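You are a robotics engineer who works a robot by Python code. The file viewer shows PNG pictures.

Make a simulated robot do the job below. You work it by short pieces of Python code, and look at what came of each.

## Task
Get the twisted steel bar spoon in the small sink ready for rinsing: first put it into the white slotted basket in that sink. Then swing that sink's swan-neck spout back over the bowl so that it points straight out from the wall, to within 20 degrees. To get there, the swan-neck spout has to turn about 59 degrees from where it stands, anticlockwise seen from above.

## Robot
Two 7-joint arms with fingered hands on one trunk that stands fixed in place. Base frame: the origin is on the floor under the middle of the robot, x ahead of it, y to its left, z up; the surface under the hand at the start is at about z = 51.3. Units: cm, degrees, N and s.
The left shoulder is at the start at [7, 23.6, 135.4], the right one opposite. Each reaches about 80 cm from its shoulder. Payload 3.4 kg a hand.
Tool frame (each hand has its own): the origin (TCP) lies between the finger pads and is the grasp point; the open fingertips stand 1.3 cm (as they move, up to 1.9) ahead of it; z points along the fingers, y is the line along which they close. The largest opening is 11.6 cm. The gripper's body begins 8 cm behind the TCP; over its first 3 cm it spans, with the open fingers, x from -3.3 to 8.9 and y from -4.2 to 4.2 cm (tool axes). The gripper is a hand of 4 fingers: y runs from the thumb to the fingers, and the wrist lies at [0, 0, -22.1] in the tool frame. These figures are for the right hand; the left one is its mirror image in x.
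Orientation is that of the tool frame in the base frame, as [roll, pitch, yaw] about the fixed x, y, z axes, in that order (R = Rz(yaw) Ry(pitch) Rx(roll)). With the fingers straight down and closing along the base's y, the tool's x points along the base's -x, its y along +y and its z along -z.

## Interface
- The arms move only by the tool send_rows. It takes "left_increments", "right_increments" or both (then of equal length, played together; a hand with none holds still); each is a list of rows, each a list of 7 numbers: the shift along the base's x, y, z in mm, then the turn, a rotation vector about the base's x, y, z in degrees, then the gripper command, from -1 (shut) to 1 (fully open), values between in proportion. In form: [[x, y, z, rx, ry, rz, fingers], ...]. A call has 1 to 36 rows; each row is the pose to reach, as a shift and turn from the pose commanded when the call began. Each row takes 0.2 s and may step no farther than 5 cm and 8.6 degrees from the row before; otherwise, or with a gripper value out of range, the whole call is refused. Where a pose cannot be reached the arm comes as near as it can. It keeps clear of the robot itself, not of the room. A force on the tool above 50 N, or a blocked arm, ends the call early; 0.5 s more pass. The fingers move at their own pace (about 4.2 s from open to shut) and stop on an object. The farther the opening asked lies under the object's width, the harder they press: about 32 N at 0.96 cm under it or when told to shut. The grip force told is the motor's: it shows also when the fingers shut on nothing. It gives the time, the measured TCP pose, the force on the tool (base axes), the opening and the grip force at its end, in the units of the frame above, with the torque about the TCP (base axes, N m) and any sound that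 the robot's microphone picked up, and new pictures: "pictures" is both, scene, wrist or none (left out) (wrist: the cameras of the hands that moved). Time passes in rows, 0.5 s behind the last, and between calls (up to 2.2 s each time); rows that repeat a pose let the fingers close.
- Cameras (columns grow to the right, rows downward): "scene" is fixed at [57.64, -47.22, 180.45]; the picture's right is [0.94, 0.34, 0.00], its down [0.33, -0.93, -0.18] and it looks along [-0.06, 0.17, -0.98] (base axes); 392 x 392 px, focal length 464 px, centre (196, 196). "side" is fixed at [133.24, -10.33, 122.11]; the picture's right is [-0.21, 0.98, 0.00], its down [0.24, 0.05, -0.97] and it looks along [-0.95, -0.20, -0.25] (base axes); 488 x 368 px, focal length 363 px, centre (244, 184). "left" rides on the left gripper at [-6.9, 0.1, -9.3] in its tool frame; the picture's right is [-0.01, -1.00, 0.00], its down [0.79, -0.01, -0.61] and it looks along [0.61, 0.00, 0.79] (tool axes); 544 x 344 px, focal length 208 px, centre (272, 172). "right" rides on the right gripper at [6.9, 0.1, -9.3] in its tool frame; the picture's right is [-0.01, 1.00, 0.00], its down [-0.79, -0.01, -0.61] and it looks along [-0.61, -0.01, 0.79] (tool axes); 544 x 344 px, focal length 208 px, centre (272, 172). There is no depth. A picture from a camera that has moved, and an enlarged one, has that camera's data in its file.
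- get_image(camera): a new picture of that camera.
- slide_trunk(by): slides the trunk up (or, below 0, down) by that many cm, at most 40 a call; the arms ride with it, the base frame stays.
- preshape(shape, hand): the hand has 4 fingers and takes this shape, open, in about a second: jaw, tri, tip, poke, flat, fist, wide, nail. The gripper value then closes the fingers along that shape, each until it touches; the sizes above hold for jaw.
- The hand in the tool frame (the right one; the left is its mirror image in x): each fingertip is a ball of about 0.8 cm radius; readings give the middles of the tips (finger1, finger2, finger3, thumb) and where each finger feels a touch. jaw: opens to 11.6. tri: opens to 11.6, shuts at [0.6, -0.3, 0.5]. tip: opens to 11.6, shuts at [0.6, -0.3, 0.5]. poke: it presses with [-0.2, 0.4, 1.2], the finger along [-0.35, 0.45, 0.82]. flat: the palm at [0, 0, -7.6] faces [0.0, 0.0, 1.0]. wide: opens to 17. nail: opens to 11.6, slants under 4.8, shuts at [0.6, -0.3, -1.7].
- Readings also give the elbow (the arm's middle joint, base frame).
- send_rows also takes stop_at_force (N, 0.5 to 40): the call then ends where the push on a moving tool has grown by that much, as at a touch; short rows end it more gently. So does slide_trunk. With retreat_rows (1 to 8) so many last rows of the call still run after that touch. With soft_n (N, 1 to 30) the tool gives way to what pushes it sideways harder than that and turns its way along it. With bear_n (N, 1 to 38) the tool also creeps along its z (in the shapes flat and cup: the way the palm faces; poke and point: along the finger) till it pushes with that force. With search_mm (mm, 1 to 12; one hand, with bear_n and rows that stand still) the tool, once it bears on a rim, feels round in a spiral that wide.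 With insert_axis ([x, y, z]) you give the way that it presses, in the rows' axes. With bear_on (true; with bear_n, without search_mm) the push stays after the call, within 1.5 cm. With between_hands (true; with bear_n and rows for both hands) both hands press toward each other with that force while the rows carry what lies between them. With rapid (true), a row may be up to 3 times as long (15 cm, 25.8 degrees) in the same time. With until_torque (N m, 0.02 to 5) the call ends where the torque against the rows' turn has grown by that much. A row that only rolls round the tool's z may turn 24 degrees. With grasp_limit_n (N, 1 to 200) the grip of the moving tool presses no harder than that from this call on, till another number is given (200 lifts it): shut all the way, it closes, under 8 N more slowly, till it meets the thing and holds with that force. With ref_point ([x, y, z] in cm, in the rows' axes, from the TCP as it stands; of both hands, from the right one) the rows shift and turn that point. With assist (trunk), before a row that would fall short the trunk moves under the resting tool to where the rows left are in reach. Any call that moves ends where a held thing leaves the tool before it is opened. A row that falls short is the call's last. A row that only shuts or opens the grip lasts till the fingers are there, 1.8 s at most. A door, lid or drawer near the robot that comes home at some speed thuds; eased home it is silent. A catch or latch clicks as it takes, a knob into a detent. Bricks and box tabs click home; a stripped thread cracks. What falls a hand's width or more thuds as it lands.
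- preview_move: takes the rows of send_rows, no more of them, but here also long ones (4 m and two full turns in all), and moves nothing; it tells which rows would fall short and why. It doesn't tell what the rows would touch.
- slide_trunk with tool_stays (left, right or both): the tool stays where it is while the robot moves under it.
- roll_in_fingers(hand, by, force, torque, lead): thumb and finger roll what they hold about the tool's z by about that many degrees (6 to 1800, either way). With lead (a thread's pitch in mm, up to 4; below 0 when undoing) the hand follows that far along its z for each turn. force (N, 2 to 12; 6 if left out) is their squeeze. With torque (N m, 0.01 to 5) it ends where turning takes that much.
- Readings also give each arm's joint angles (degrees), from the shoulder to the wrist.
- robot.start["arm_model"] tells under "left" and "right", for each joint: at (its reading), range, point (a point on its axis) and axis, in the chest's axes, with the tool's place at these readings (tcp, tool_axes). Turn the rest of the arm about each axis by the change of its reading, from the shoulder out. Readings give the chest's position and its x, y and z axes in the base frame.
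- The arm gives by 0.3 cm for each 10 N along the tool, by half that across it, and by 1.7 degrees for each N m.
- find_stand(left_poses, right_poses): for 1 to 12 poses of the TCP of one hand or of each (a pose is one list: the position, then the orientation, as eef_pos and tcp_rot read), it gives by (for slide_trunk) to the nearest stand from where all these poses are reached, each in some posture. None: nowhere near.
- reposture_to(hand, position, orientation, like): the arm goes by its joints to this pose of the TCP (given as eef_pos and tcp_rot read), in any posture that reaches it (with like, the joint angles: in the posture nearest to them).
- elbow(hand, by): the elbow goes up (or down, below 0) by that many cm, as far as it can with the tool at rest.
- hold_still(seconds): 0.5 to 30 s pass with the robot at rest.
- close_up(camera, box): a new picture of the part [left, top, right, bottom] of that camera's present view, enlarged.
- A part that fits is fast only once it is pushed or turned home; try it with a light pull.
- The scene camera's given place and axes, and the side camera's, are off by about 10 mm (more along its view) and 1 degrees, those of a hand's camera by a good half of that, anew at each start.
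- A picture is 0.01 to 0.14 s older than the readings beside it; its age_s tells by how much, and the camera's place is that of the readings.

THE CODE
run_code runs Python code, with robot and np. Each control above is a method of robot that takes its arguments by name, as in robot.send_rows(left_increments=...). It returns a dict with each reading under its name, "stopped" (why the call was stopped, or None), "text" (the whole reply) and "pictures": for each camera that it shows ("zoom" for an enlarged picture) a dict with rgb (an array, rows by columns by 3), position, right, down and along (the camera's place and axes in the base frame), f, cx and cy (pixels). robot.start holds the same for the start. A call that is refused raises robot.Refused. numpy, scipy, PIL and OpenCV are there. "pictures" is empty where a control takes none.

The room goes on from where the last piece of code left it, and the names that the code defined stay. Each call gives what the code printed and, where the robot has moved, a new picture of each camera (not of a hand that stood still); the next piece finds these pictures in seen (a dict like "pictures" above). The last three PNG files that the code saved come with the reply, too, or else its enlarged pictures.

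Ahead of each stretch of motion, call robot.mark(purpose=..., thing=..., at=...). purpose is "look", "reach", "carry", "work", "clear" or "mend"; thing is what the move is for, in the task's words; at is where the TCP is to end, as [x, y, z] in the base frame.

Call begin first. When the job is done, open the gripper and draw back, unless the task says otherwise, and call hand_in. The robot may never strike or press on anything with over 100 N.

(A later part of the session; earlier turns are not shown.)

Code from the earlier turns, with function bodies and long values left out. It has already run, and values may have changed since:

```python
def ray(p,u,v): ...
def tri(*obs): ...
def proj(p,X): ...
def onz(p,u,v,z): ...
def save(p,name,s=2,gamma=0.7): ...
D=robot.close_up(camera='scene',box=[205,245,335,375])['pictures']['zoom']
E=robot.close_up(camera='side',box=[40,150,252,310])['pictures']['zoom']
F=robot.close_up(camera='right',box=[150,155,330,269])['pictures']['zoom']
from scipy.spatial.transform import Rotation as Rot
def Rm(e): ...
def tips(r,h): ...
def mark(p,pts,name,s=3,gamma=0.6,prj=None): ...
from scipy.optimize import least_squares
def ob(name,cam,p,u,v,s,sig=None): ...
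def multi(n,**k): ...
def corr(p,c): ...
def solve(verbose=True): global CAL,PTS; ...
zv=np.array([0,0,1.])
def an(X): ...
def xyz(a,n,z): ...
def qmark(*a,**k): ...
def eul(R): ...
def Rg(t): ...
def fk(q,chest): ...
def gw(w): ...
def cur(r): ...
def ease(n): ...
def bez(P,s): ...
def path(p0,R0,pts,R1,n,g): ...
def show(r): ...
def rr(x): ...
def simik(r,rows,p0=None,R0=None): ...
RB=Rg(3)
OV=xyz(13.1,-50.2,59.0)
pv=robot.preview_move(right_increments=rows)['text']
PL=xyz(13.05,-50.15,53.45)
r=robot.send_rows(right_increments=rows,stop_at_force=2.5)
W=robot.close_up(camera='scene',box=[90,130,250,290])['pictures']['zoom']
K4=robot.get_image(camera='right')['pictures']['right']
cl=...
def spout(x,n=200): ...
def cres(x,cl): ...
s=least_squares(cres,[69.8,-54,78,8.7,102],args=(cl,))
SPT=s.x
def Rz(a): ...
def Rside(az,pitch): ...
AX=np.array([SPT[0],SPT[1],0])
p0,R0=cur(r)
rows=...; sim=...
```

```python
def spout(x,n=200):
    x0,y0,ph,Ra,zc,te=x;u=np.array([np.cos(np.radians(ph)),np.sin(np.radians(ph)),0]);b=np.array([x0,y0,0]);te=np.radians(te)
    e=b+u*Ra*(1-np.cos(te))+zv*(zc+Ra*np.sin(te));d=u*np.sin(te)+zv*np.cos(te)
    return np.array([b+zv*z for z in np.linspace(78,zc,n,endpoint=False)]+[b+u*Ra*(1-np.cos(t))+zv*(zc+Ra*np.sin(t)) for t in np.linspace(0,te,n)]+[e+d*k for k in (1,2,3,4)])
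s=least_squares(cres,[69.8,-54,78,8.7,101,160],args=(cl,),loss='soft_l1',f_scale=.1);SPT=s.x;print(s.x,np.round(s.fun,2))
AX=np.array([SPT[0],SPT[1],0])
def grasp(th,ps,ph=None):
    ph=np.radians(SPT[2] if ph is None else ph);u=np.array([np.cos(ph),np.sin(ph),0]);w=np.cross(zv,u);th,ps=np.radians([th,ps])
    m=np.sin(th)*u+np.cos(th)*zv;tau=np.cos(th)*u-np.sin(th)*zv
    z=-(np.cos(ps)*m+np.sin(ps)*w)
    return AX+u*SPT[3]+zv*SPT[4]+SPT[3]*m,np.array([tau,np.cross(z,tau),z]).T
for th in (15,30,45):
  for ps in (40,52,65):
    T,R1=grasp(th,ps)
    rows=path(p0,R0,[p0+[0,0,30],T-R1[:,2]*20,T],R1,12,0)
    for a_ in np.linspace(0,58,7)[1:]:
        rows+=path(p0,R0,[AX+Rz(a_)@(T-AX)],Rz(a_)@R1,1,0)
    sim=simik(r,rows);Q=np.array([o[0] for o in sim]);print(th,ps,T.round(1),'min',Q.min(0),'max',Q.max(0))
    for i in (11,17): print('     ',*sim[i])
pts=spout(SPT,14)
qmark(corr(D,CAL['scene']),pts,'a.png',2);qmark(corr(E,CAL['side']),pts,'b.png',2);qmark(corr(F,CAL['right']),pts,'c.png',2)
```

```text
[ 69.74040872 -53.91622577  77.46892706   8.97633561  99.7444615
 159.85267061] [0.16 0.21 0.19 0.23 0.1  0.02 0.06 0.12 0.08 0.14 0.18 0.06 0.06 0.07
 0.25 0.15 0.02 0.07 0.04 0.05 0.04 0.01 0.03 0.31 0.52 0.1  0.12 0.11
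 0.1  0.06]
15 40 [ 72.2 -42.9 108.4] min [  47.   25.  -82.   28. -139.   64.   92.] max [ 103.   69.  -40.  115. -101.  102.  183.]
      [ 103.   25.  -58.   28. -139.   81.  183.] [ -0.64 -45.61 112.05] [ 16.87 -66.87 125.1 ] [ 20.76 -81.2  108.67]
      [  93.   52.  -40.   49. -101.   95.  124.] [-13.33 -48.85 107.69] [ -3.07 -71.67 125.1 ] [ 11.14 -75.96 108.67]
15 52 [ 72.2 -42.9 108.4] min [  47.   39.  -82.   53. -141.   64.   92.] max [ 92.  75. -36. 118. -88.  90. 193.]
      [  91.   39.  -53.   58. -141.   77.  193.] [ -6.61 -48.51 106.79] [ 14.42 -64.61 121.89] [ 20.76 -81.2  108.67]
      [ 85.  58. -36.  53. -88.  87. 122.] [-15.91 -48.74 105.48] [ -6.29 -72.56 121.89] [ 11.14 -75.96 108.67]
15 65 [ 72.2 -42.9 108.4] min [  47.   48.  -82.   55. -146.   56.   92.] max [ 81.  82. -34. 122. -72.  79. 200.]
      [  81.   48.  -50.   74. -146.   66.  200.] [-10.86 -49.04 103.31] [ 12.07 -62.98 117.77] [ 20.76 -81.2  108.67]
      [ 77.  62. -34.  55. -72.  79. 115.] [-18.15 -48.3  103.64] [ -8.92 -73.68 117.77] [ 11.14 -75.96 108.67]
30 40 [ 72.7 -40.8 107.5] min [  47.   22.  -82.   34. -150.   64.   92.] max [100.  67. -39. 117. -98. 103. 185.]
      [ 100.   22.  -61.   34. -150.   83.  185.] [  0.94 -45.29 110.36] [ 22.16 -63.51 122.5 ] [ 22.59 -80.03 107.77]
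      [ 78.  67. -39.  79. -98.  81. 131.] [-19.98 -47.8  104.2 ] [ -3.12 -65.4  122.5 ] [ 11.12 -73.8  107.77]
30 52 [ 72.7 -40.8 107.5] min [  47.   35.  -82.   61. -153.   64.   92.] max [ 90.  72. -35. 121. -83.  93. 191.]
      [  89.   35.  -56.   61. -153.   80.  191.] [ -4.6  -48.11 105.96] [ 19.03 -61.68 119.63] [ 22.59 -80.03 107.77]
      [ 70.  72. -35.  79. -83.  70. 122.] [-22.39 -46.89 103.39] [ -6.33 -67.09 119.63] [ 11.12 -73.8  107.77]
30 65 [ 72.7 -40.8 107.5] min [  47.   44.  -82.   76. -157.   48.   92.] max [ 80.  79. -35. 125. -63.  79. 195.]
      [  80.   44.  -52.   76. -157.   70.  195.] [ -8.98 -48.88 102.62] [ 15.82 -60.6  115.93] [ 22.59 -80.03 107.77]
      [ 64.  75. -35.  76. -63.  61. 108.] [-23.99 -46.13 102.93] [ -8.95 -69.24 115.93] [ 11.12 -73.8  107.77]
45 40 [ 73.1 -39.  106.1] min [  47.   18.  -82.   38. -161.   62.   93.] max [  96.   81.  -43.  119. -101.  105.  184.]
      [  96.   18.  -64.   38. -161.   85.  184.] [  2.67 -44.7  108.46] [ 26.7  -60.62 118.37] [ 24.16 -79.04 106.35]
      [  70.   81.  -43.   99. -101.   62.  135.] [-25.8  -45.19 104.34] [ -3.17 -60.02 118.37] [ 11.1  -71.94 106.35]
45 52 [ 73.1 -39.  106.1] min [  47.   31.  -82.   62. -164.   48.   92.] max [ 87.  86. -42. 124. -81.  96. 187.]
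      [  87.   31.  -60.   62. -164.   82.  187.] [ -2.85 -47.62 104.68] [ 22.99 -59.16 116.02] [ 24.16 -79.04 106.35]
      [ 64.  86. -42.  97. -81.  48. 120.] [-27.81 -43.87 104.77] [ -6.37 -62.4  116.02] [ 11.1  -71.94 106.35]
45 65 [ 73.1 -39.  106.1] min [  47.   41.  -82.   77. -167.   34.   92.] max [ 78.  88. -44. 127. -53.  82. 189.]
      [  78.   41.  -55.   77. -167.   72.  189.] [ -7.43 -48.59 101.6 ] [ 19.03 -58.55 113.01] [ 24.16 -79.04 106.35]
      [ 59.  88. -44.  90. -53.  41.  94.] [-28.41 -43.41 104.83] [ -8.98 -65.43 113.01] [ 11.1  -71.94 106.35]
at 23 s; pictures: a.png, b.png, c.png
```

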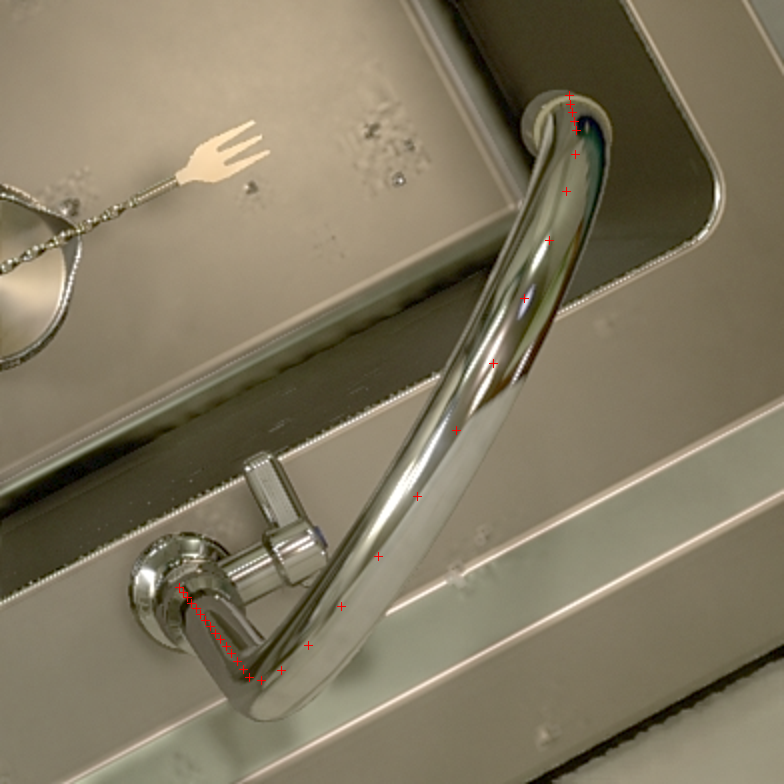

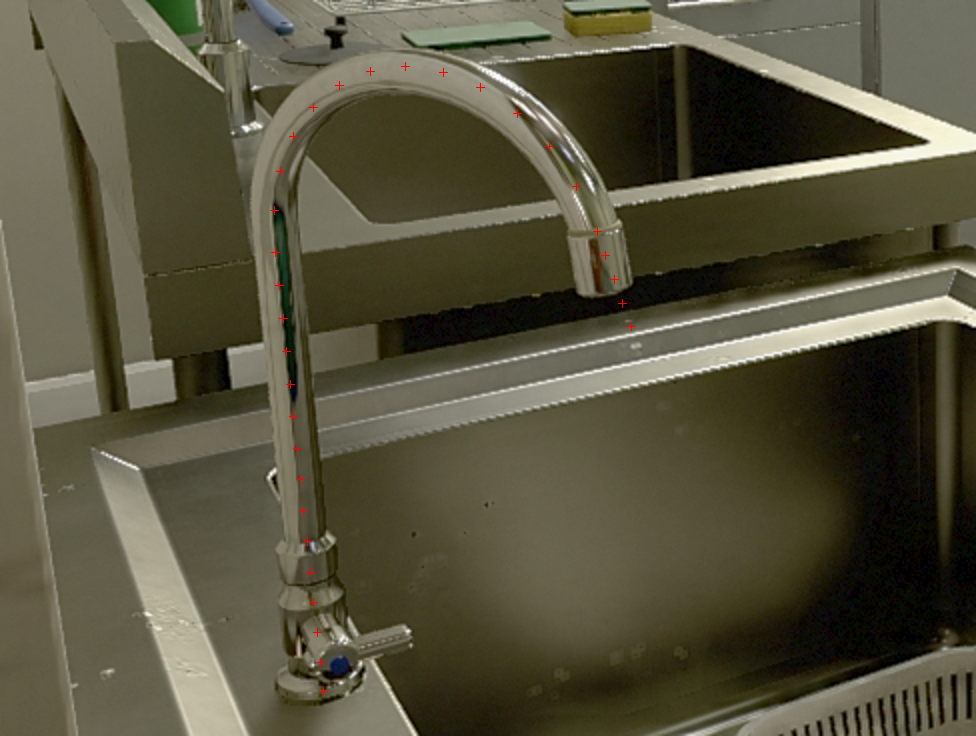

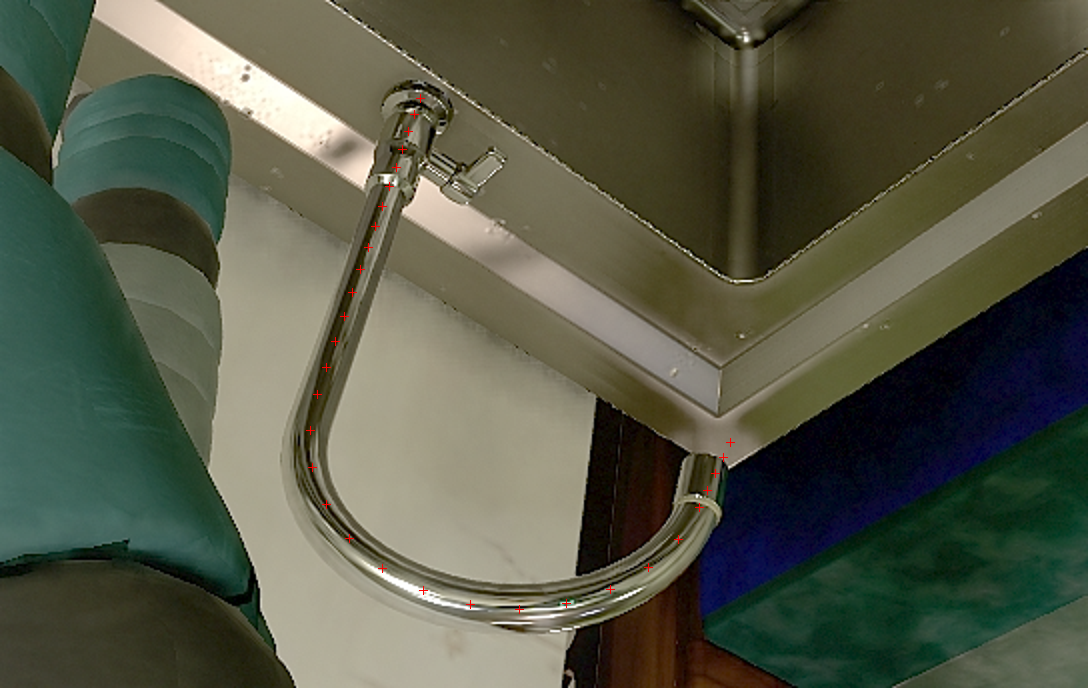

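```python
p0,R0=cur(r);UP=p0+xyz(0.5,-1.5,15)
robot.mark(purpose='clear',thing='twisted steel bar spoon',at=[float(v) for v in UP.round(1)])
rows=[[0,0,0,0,0,0,gw(2.2)]]*2+path(p0,R0,[p0+[0,0,8],UP],R0,8,gw(2.2))
r=robot.send_rows(right_increments=rows);show(r)
W=robot.close_up(camera='scene',box=[90,130,250,290])['pictures']['zoom'];save(W,'a.png',2,0.6)
K4=robot.get_image(camera='right')['pictures']['right'];save(K4,'c.png',2,0.6)
p0,R0=cur(r)
for th,ps in [(30,48),(36,48)]:
    T,R1=grasp(th,ps);R1=R1@Rz(180)
    rows=path(p0,R0,[p0+[0,0,25],T-R1[:,2]*18,T],R1,24,0)
    for a_ in np.linspace(0,58,9)[1:]:
        rows+=path(p0,R0,[AX+Rz(a_)@(T-AX)],Rz(a_)@R1,1,0)
    sim=simik(r,rows);Q=np.array([o[0] for o in sim]);print(th,ps,T.round(1),'min',Q.min(0),'max',Q.max(0),np.linalg.norm(rows[23][3:6]))
    for i in (4,7,10,13,16,19,23,27,31): print('     ',*sim[i])
    print(robot.preview_move(right_increments=rows)['text'])
```

```text
clock: 25.9
right_eef_pos: [46.34, -26.91, 68.26]
right_tcp_rot: [-176.7, 0.2, -134.8]
right_force: [-0.2, -0.1, 0.3]
right_moment: [0.01, 0.0, 0.01]
right_width: 2.29
right_finger_force: 0.2
right_shape: jaw
right_fingertips: [[1.88, 1.98, 0.54], [-1.87, 1.85, 0.45], [-1.93, -1.92, 0.41], [1.96, -1.88, 0.56]]
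right_joint angles: [57.3, 56.9, -74.4, 102.6, -113.2, 81.7, 90.0]
right_elbow: [21.86, -45.19, 95.76]
right joints allow a turn about the tool's z of: [80.0, -260.0]
trunk travel left (down, up): [-55.0, 39.0]
chest position: [0.3, -0.13, 104.45]
an [ 13.74 -51.8   68.26] elbow [-16.5  -47.41  95.76] None
30 48 [ 72.7 -40.8 107.5] min [  58.   35.  -78.   55. -137.   63.  -56.] max [106.  75. -64. 111. -78. 115.  90.] 67.6788182688883
      [  65.   58.  -72.  110. -112.   93.   89.] [-16.21 -48.    98.31] [ 14.27 -48.59  98.19] [ 13.93 -52.03  76.32]
      [  77.   56.  -68.  110. -110.  106.   83.] [-14.29 -48.81 101.54] [ 15.48 -47.68 107.98] [ 14.81 -53.99  86.77]
      [  91.   49.  -67.   99. -114.  115.   66.] [-10.77 -49.03 105.97] [ 17.23 -48.59 118.04] [ 16.6  -58.38  98.19]
      [ 102.   41.  -71.   82. -124.  111.   44.] [ -7.7  -48.22 110.09] [ 18.88 -51.68 124.61] [ 18.88 -64.8  106.78]
      [ 106.   37.  -74.   67. -131.   99.   27.] [ -5.78 -47.48 111.63] [ 19.82 -55.99 125.83] [ 20.86 -71.66 110.23]
      [ 104.   35.  -77.   59. -135.   86.   19.] [ -4.97 -47.46 110.97] [ 19.99 -59.89 123.28] [ 22.06 -77.1  109.51]
      [ 102.   35.  -78.   55. -137.   78.   16.] [ -4.76 -47.63 109.99] [ 19.86 -62.12 120.64] [ 22.54 -80.01 107.88]
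      [  97.   63.  -70.   85. -116.   68.   -8.] [-17.66 -48.29 107.3 ] [  6.59 -61.06 120.64] [ 17.61 -75.41 107.88]
      [ 93.  75. -64.  79. -78.  66. -56.] [-23.36 -46.43 106.28] [ -5.53 -66.57 120.64] [ 11.07 -73.77 107.88]
every row is in reach
right fingertips at the last pose, as now bent (base frame): [[61.3, -46.9, 107.0], [58.9, -44.6, 105.1], [59.6, -41.8, 107.6], [62.1, -44.1, 109.4]]
36 48 [ 72.8 -40.  107. ] min [  58.   34.  -82.   56. -140.   58.  -56.] max [106.  80. -68. 111. -80. 117.  90.] 71.41523735856678
      [  65.   58.  -72.  109. -112.   93.   89.] [-15.95 -48.03  98.27] [ 14.53 -48.5   98.14] [ 13.98 -52.    76.29]
      [  77.   54.  -69.  109. -111.  107.   83.] [-13.6  -48.86 101.49] [ 16.21 -47.37 107.73] [ 15.04 -53.85  86.59]
      [  91.   46.  -69.   98. -115.  116.   66.] [ -9.71 -48.97 106.05] [ 18.56 -47.91 117.41] [ 17.16 -58.03  97.76]
      [ 102.   39.  -73.   81. -125.  112.   44.] [ -6.57 -47.99 110.22] [ 20.71 -50.65 123.56] [ 19.73 -64.26 106.12]
      [ 106.   35.  -78.   67. -133.  100.   27.] [ -4.77 -47.21 111.7 ] [ 21.84 -54.78 124.51] [ 21.8  -71.06 109.51]
      [ 104.   34.  -80.   59. -137.   86.   19.] [ -4.15 -47.23 110.98] [ 21.9 -58.7 121.9] [ 22.87 -76.59 108.89]
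      [ 102.   34.  -82.   56. -140.   78.   16.] [ -4.05 -47.42 110.01] [ 21.61 -61.   119.29] [ 23.2  -79.59 107.37]
      [  99.   64.  -75.   90. -121.   66.   -5.] [-18.23 -48.14 107.45] [  7.59 -59.23 119.29] [ 17.99 -74.72 107.37]
      [ 95.  80. -70.  87. -80.  59. -56.] [-25.38 -45.38 106.21] [ -5.54 -64.48 119.29] [ 11.06 -72.99 107.37]
every row is in reach
right fingertips at the last pose, as now bent (base frame): [[60.8, -46.4, 106.7], [58.5, -44.2, 104.6], [59.1, -41.3, 106.8], [61.4, -43.4, 109.0]]
at 26 s; pictures: scene, right, side, a.png, c.png
```

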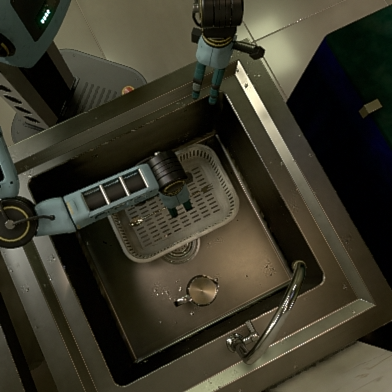

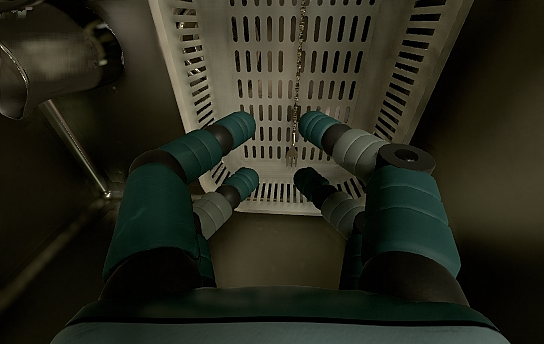

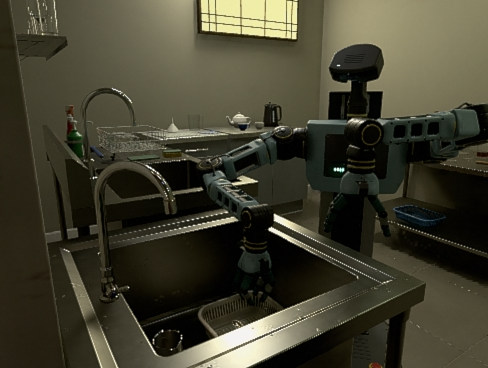

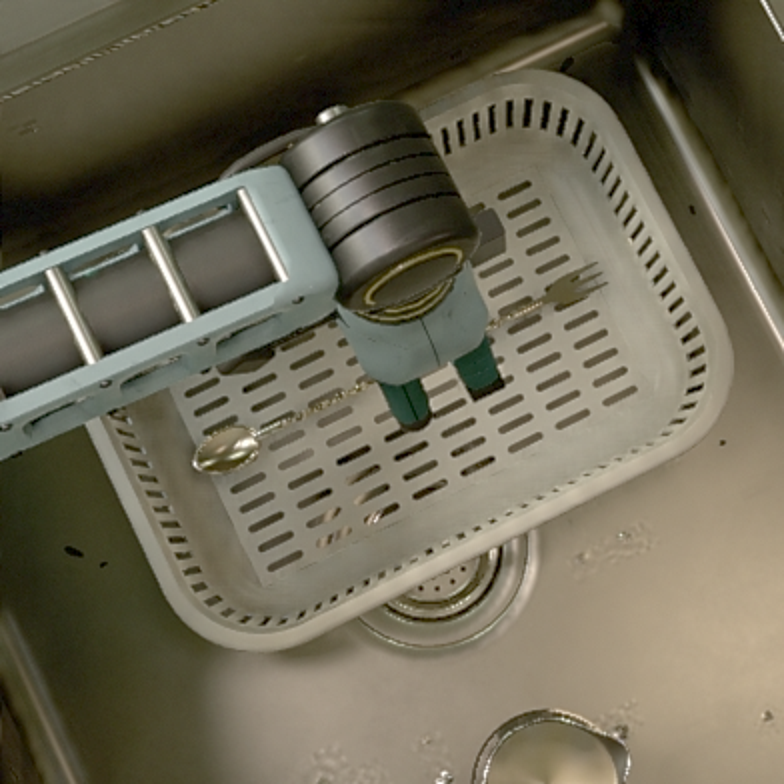

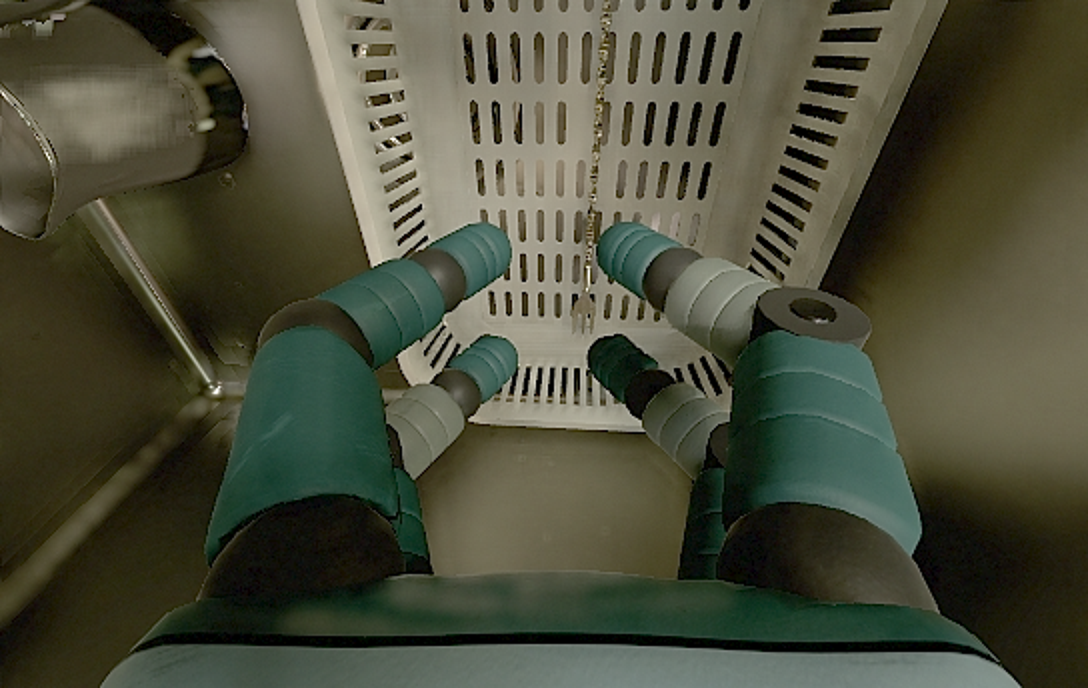

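```python
T,R1=grasp(33,55);R1=R1@Rz(180);PRE=T-R1[:,2]*5
rv=Rot.from_matrix(R1@R0.T).as_rotvec(degrees=True)
rows=[[*map(float,(bez([p0,p0+xyz(0,-5,20),PRE-R1[:,2]*6,PRE],s)-p0)*10),*map(float,rv*(1-(1-s)**1.3)),gw(5.5)] for s in ease(20)]
sim=simik(r,rows);Q=np.array([o[0] for o in sim]);print(Q.min(0),Q.max(0))
for o in sim[::3]: print(*o)
ext=rows+sum([path(p0,R0,[AX+Rz(a_)@(T-AX)],Rz(a_)@R1,1,0) for a_ in np.linspace(0,60,7)],[])
pv=robot.preview_move(right_increments=ext)['text'];print(pv)
if pv.startswith('every') and Q[:,5].max()<110:
    robot.mark(purpose='reach',thing='swan-neck spout',at=[float(v) for v in T.round(1)])
    r=robot.send_rows(right_increments=rows);show(r)
    pts=list(spout(SPT,14))
    K5=robot.get_image(camera='right')['pictures']['right'];qmark(corr(K5,CAL['right']),pts+[T],'c.png',2,0.6)
    W=robot.close_up(camera='side',box=[60,100,280,266])['pictures']['zoom'];qmark(corr(W,CAL['side']),list(tips(r,'right'))+[T],'b.png',2,0.6)
    W2=robot.close_up(camera='scene',box=[185,225,335,375])['pictures']['zoom'];qmark(corr(W2,CAL['scene']),list(tips(r,'right'))+[T],'a.png',2,0.6)
```

```text
[  58.   44.  -76.   78. -142.   82.   22.] [ 101.   58.  -71.  110. -113.  106.   90.]
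[  58.   57.  -74.  103. -113.   82.   90.] [-16.28 -47.35  96.04] [ 13.67 -50.11  91.08] [ 13.73 -51.69  68.99]
[  64.   58.  -73.  108. -116.   90.   87.] [-16.12 -47.89  97.82] [ 14.3  -49.11  96.19] [ 13.92 -53.25  74.44]
[  76.   56.  -72.  109. -119.  102.   76.] [-14.54 -48.74 101.21] [ 15.63 -48.4  105.59] [ 15.07 -57.29  85.32]
[  90.   51.  -72.  100. -127.  106.   54.] [-11.79 -49.07 105.52] [ 17.12 -49.66 115.2 ] [ 17.47 -63.49  97.91]
[  99.   46.  -74.   87. -136.   98.   34.] [ -9.71 -48.7  108.66] [ 17.99 -52.55 120.81] [ 20.03 -69.71 106.96]
[ 101.   44.  -75.   80. -140.   88.   24.] [ -9.05 -48.53 109.37] [ 18.08 -55.16 121.58] [ 21.54 -73.8  110.15]
[ 100.   45.  -76.   78. -142.   83.   22.] [ -9.1  -48.58 109.09] [ 17.99 -56.38 120.69] [ 21.98 -75.4  110.09]
every row is in reach
right fingertips at the last pose, as now bent (base frame): [[61.0, -46.8, 106.8], [58.5, -44.7, 104.8], [58.8, -41.9, 107.4], [61.2, -44.0, 109.4]]
clock: 30.3
right_eef_pos: [69.15, -37.94, 109.74]
right_tcp_rot: [-125.6, -32.7, -102.6]
right_force: [-0.2, 0.4, 0.0]
right_moment: [0.02, 0.06, 0.0]
right_width: 5.47
right_finger_force: 0.1
right_shape: jaw
right_fingertips: [[1.98, 3.47, 0.5], [-1.88, 3.53, 0.51], [-1.88, -3.62, 0.44], [1.83, -3.54, 0.44]]
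right_joint angles: [100.3, 44.3, -75.8, 77.7, -142.1, 83.7, 21.6]
right_elbow: [28.02, -40.64, 109.0]
right joints allow a turn about the tool's z of: [160.0, -200.0]
trunk travel left (down, up): [-55.0, 39.0]
chest position: [0.34, -0.13, 104.42]
an [ 22.07 -75.72 109.74] elbow [ -8.92 -48.55 109.  ] None
at 30 s; pictures: scene, right, side, c.png, b.png, a.png
```

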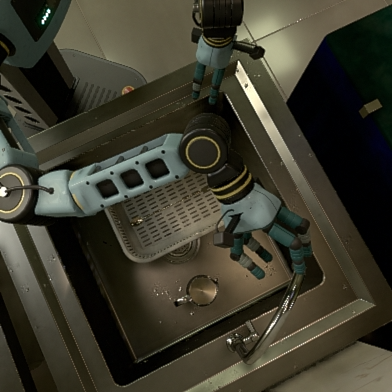

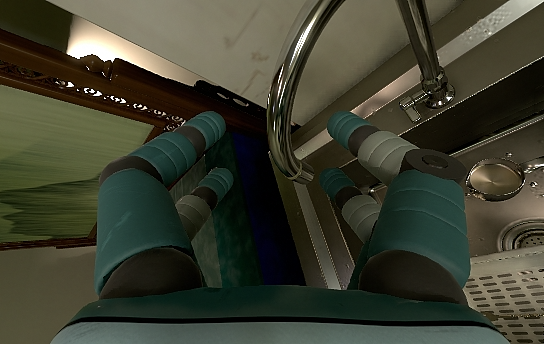

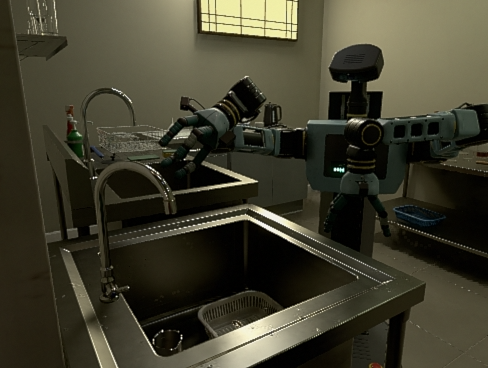

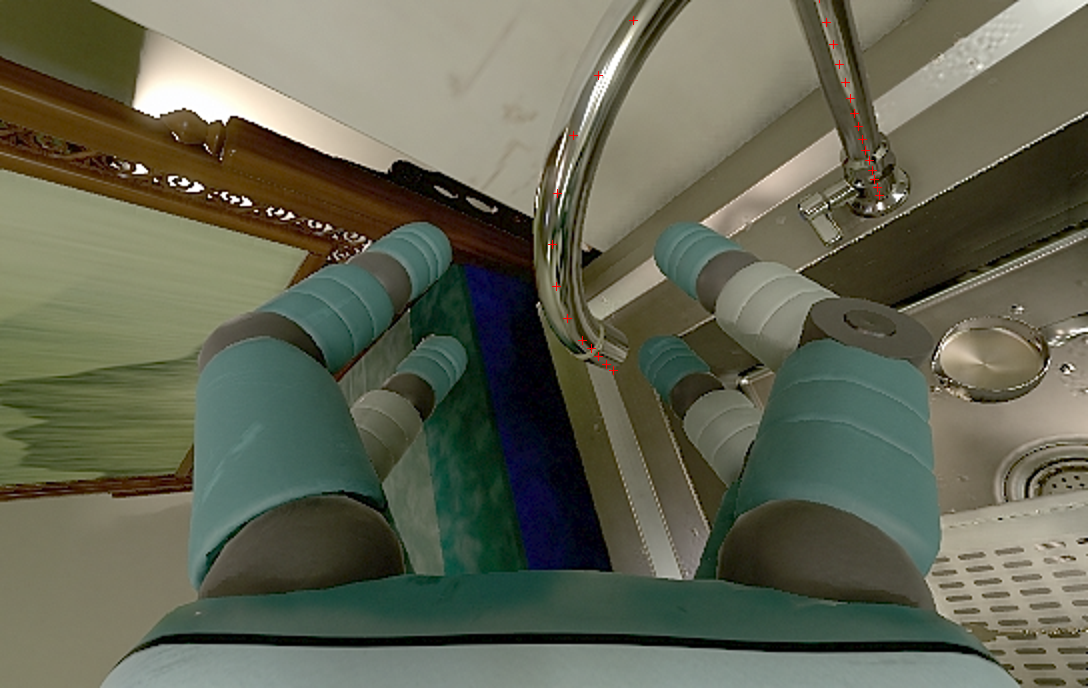

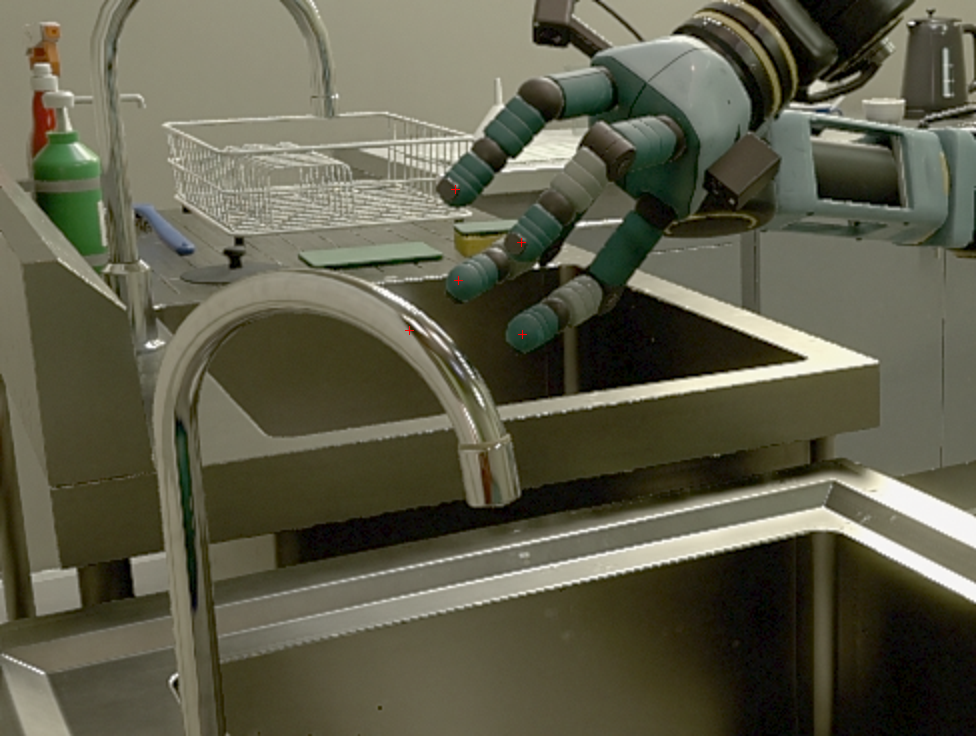

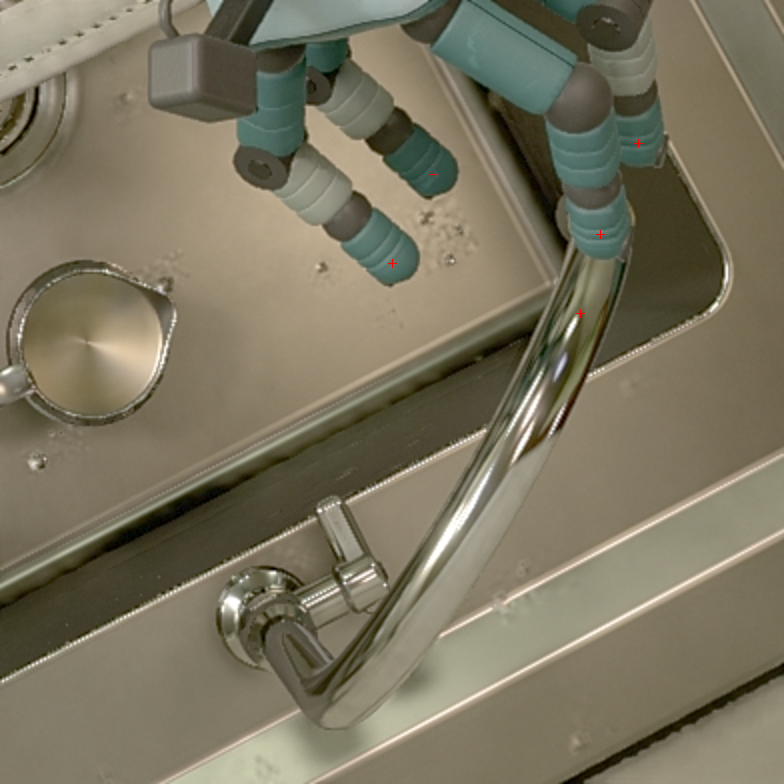

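```python
T2_=T+R1@np.array([0,0.33,0.5])
p0,R0=cur(r)
rows=path(p0,R0,[T2_],R1,7,gw(3.8))
r=robot.send_rows(right_increments=rows,stop_at_force=5);show(r)
if not r['stopped']:
    r=robot.send_rows(right_increments=[[0,0,0,0,0,0,-1]]*3,grasp_limit_n=15);show(r)
K6=robot.get_image(camera='right')['pictures']['right'];save(K6,'c.png',2,0.6)
W=robot.close_up(camera='side',box=[60,100,280,266])['pictures']['zoom'];save(W,'b.png',2,0.6)
```

```text
clock: 33.0
right_eef_pos: [72.88, -40.81, 106.81]
right_tcp_rot: [-124.6, -33.3, -102.7]
right_force: [0.6, 0.5, -0.1]
right_moment: [0.01, -0.01, 0.0]
right_width: 3.71
right_finger_force: 0.1
right_shape: jaw
right_fingertips: [[1.92, 2.75, 0.49], [-1.9, 2.73, 0.51], [-1.93, -2.7, 0.5], [1.9, -2.67, 0.5]]
right_joint angles: [97.3, 41.7, -76.9, 66.8, -143.9, 73.6, 19.1]
right_elbow: [28.99, -39.79, 107.96]
right joints allow a turn about the tool's z of: [160.0, -200.0]
trunk travel left (down, up): [-55.0, 39.0]
chest position: [0.36, -0.13, 104.42]
an [ 22.68 -80.39 106.81] elbow [ -7.64 -48.63 107.96] None
clock: 35.0
right_eef_pos: [73.05, -41.08, 106.25]
right_tcp_rot: [-124.9, -33.3, -102.5]
right_force: [-0.7, -5.6, -2.7]
right_mean force: [0.33, -1.41, -0.52]
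right_moment: [-0.01, -0.05, 0.15]
right_width: 0.53
right_finger_force: 15.2
right_shape: jaw
right_fingertips: [[1.85, 0.69, 0.3], [-1.95, 0.72, 0.33], [-1.96, -0.44, 0.13], [1.89, -0.39, 0.19]]
right_touch: [[1.91, 0.87, -0.44], [-2.02, 1.17, -1.4], -, [1.93, -0.31, -0.54]]
right_joint angles: [97.1, 42.0, -76.9, 67.0, -143.9, 73.5, 19.1]
right_elbow: [28.99, -39.93, 107.81]
right joints allow a turn about the tool's z of: [160.0, -200.0]
trunk travel left (down, up): [-55.0, 39.0]
chest position: [0.56, -0.26, 104.45]
an [ 22.61 -80.7  106.25] elbow [ -7.74 -48.73 107.81] None
at 35 s; pictures: scene, right, side, c.png, b.png
```

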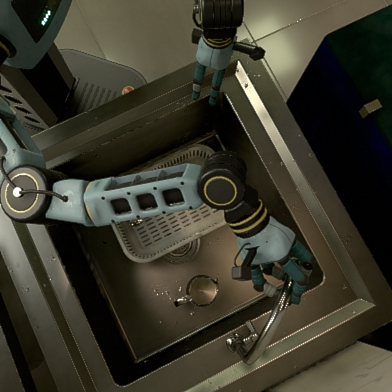

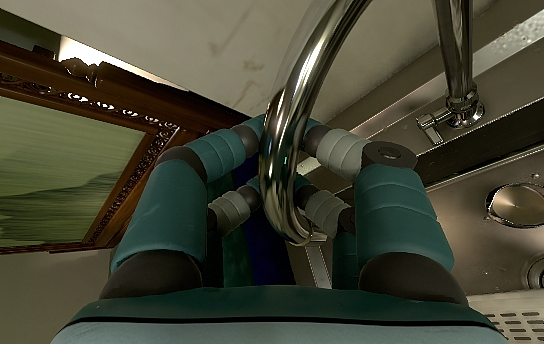

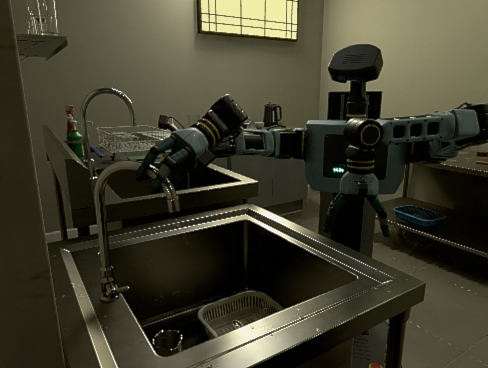

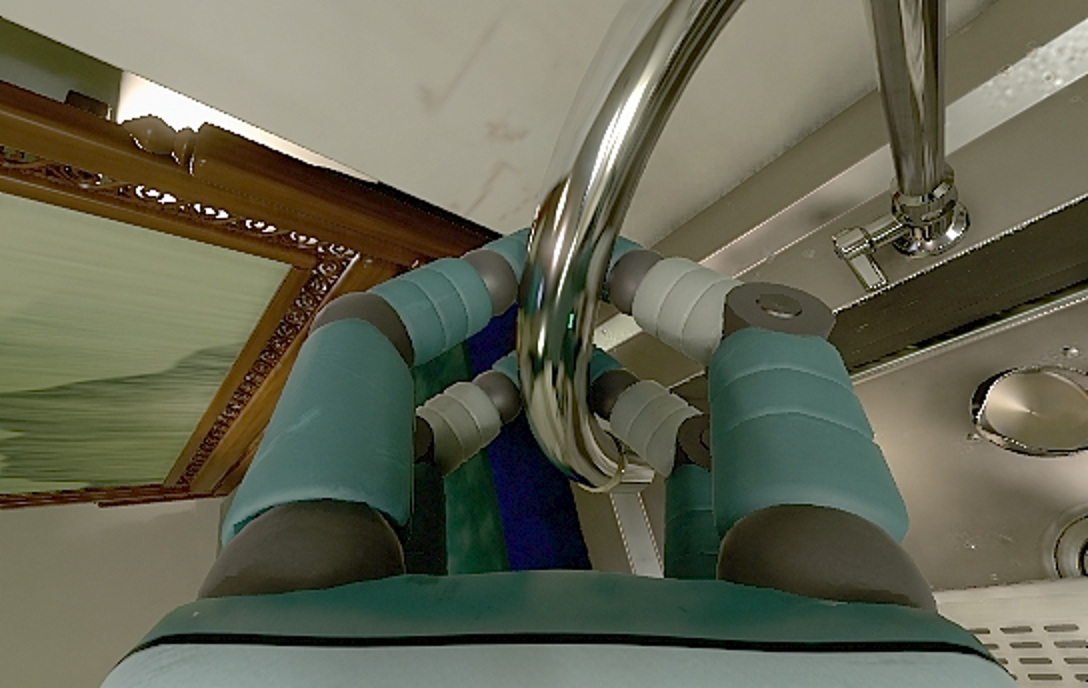

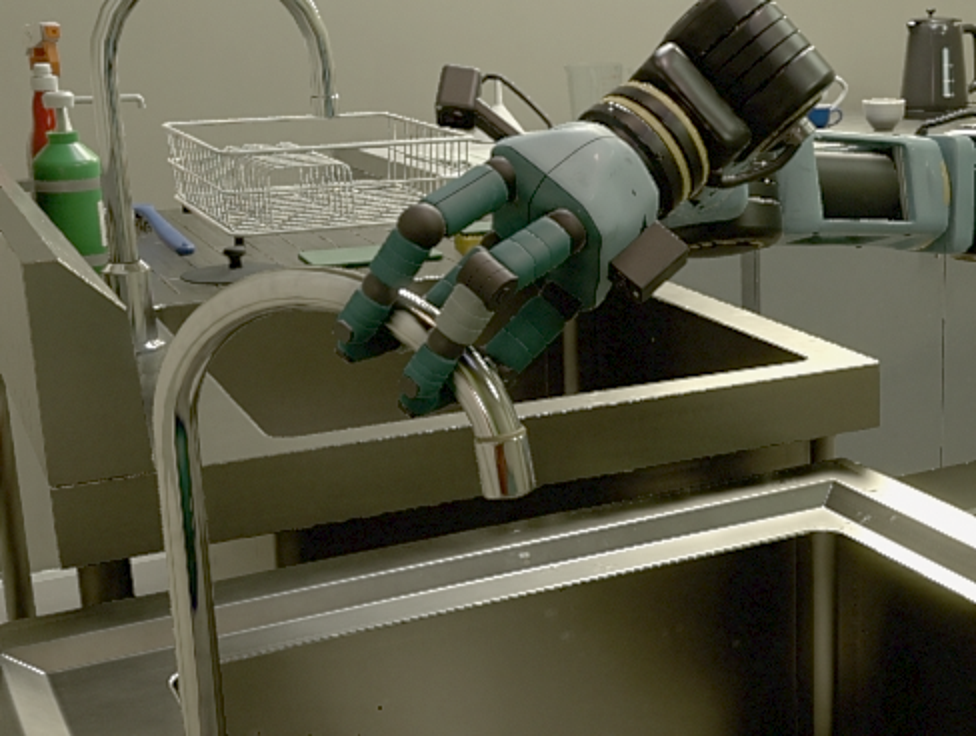

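```python
def ang_from(p,cam,u,v,key='ring'):
    q=corr(p,CAL[cam]);a=np.arange(-10,90,.1)
    e=[np.linalg.norm(proj(q,AX+Rz(t)@(PTS[key]-AX))-[u,v]) for t in a];i=int(np.argmin(e));return a[i],e[i]
d0,e=ang_from(W,'side',499/2,432/2);print('turned so far',d0,e)
turn=58-d0
pc=np.array([72.95,-40.92,106.6])
rows=[[*map(float,(AX+Rz(turn*s)@(pc-AX)-pc)*10),0,0,float(turn*s),-1] for s in ease(20)]
END=AX+Rz(turn)@(pc-AX)
pv=robot.preview_move(right_increments=rows)['text'];print(pv,turn,END)
if pv.startswith('every') and 0<d0<12:
    robot.mark(purpose='work',thing='swan-neck spout',at=[float(v) for v in END.round(1)])
    r=robot.send_rows(right_increments=rows,stop_at_force=20);show(r)
    W=robot.close_up(camera='side',box=[60,100,280,266])['pictures']['zoom'];qmark(corr(W,CAL['side']),[AX+Rz(58)@(PTS[k]-AX) for k in('ring','tipend')],'b.png',2,0.6)
    x=SPT.copy();x[2]=135
    W2=robot.close_up(camera='scene',box=[150,215,310,375])['pictures']['zoom'];qmark(corr(W2,CAL['scene']),spout(x,10),'a.png',2,0.6)
```

```text
turned so far 3.799999999999951 1.4609967970712598
every row is in reach
right fingertips at the last pose, as now bent (base frame): [[62.2, -45.2, 107.1], [60.1, -42.8, 105.1], [60.0, -42.0, 106.0], [62.2, -44.4, 108.0]] 54.200000000000045 [ 61.07711526 -43.7108004  106.6       ]
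clock: 41.3
right_eef_pos: [61.48, -43.79, 106.21]
right_tcp_rot: [-124.6, -33.1, -48.4]
right_force: [7.8, -5.8, 0.0]
right_moment: [0.04, -0.05, 0.19]
right_width: 0.44
right_finger_force: 14.8
right_shape: jaw
right_fingertips: [[1.84, 0.83, 0.24], [-1.95, 0.72, 0.33], [-1.96, -0.44, 0.13], [1.89, -0.39, 0.19]]
right_touch: [[1.9, 0.63, -0.46], [-2.02, 1.16, -1.39], -, [1.88, -0.26, -0.35]]
right_joint angles: [89.8, 79.7, -66.5, 85.3, -74.7, 53.6, -56.7]
right_elbow: [14.83, -50.15, 105.49]
right joints allow a turn about the tool's z of: [230.0, -110.0]
trunk travel left (down, up): [-55.0, 39.0]
chest position: [0.64, -0.33, 104.32]
an [ 12.51 -74.44 106.21] elbow [-24.98 -45.95 105.49] None
at 41 s; pictures: scene, right, side, b.png, a.png
```

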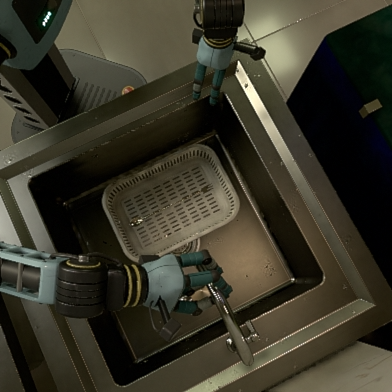

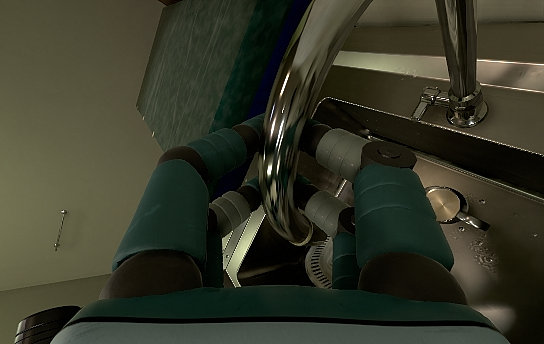

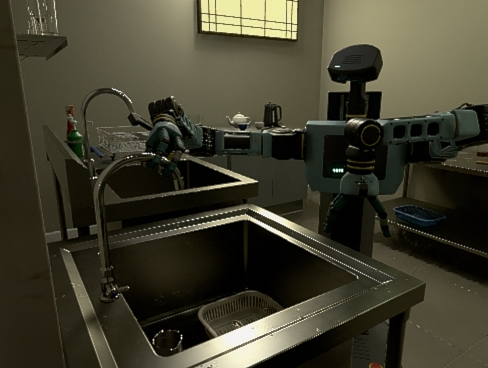

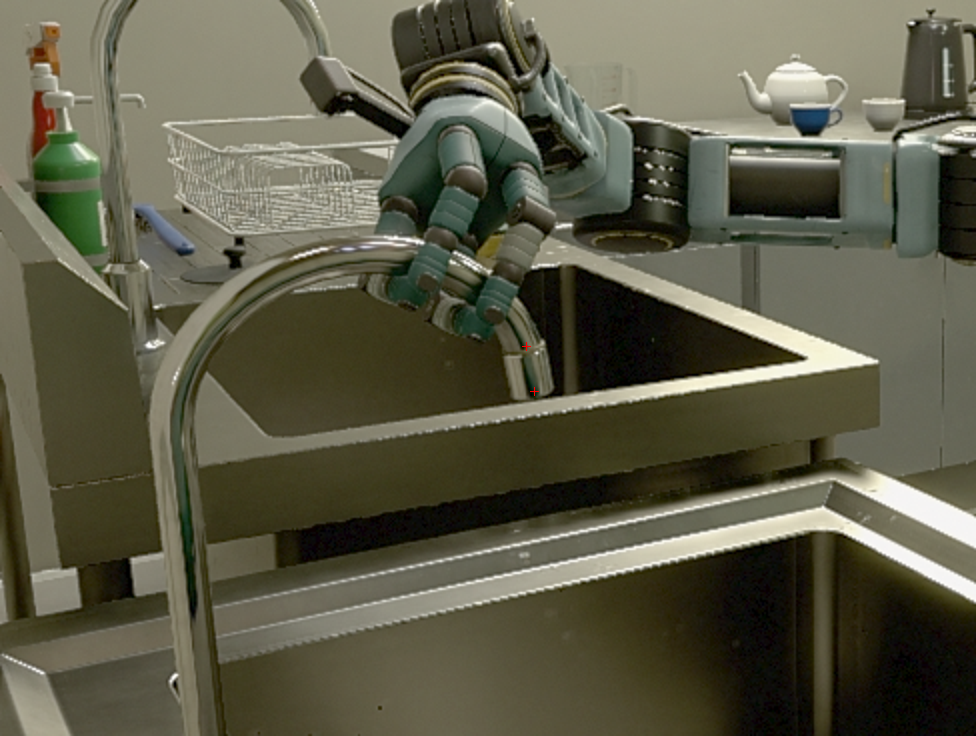

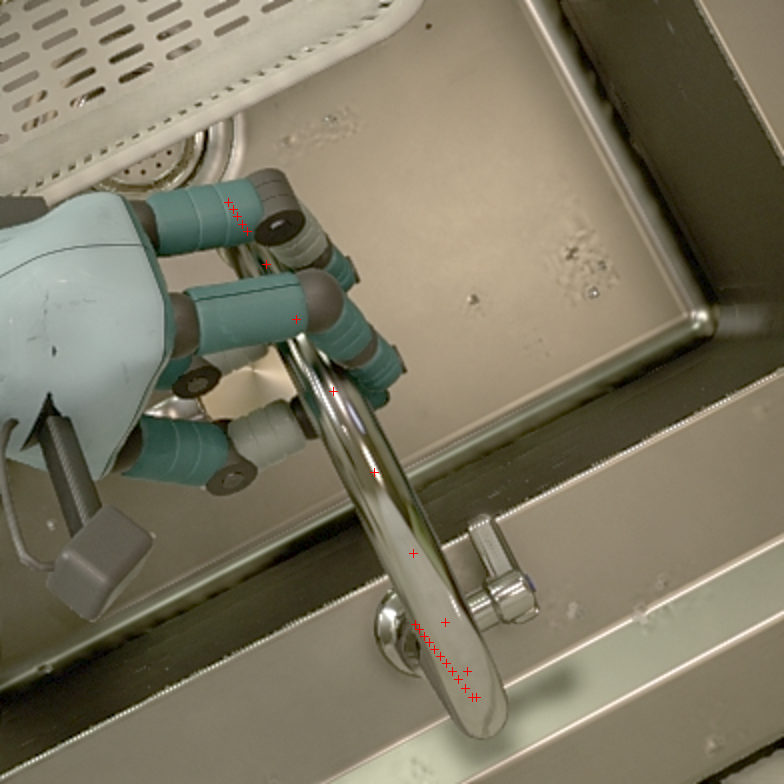

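```python
p0,R0=cur(r);OUT=xyz(3,-59,114)
rows=path(p0,R0,[p0-R0[:,2]*10,OUT],R0,12,gw(5.5))
x=SPT.copy();x[2]=135;SPn=spout(x)
for row in rows:
    d=np.linalg.norm(row[:3])/10
    if d>7: row[6]=1.0
    hw=(row[6]+1)/2*5.8+0.8
    tp=[p0+np.array(row[:3])/10+R0@np.array([a,b*hw,.5]) for a in(-1.9,1.9) for b in(-1,1)]
    print(round(d,1),round(min(np.linalg.norm(SPn-t,axis=1).min() for t in tp)-1.8,1),end=' | ')
print(simik(r,rows)[-1])
rows=[[0,0,0,0,0,0,gw(5.5)]]*2+rows
pv=robot.preview_move(right_increments=rows)['text'];print(pv)
if pv.startswith('every'):
    robot.mark(purpose='clear',thing='swan-neck spout',at=[float(v) for v in OUT.round(1)])
    r=robot.send_rows(right_increments=rows);show(r)
    W=robot.close_up(camera='side',box=[40,150,252,310])['pictures']['zoom'];qmark(corr(W,CAL['side']),[AX+Rz(57.4)@(PTS[k]-AX) for k in('ring','tipend')],'b.png',2,0.7)
    W2=robot.close_up(camera='scene',box=[70,130,315,375])['pictures']['zoom'];qmark(corr(W2,CAL['scene']),spout(x,10),'a.png',3,0.6)
```

```text
0.3 2.0 | 1.3 1.7 | 2.9 1.6 | 4.8 2.2 | 7.1 5.5 | 9.6 6.7 | 12.1 8.2 | 14.4 9.6 | 16.6 11.0 | 18.3 12.2 | 19.4 12.9 | 19.7 13.2 | (array([ 99., 104., -56., 116., -67.,  68., -41.]), array([-34.06, -37.82, 105.27]), array([-14.92, -50.58, 125.27]), array([  2.92, -58.56, 114.85]))
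every row is in reach
right fingertips at the last pose, as now bent (base frame): [[44.4, -41.1, 115.0], [42.4, -38.6, 112.9], [42.4, -37.9, 113.7], [44.6, -40.2, 115.8]]
clock: 46.1
right_eef_pos: [43.4, -39.31, 114.6]
right_tcp_rot: [-124.5, -33.0, -48.6]
right_force: [0.4, 0.5, 0.5]
right_moment: [-0.03, -0.01, -0.02]
right_width: 11.49
right_finger_force: 0.1
right_shape: jaw
right_fingertips: [[1.9, 6.6, 0.36], [-1.88, 6.53, 0.49], [-1.87, -6.59, 0.45], [1.85, -6.69, 0.37]]
right_joint angles: [99.6, 104.0, -55.8, 116.0, -67.7, 67.8, -40.5]
right_elbow: [2.22, -50.79, 104.91]
right joints allow a turn about the tool's z of: [260.0, -130.0]
trunk travel left (down, up): [-54.9, 39.1]
chest position: [0.24, -0.12, 104.31]
an [  2.89 -58.48 114.6 ] elbow [-34.34 -37.48 104.91] None
at 46 s; pictures: scene, right, side, b.png, a.png
```

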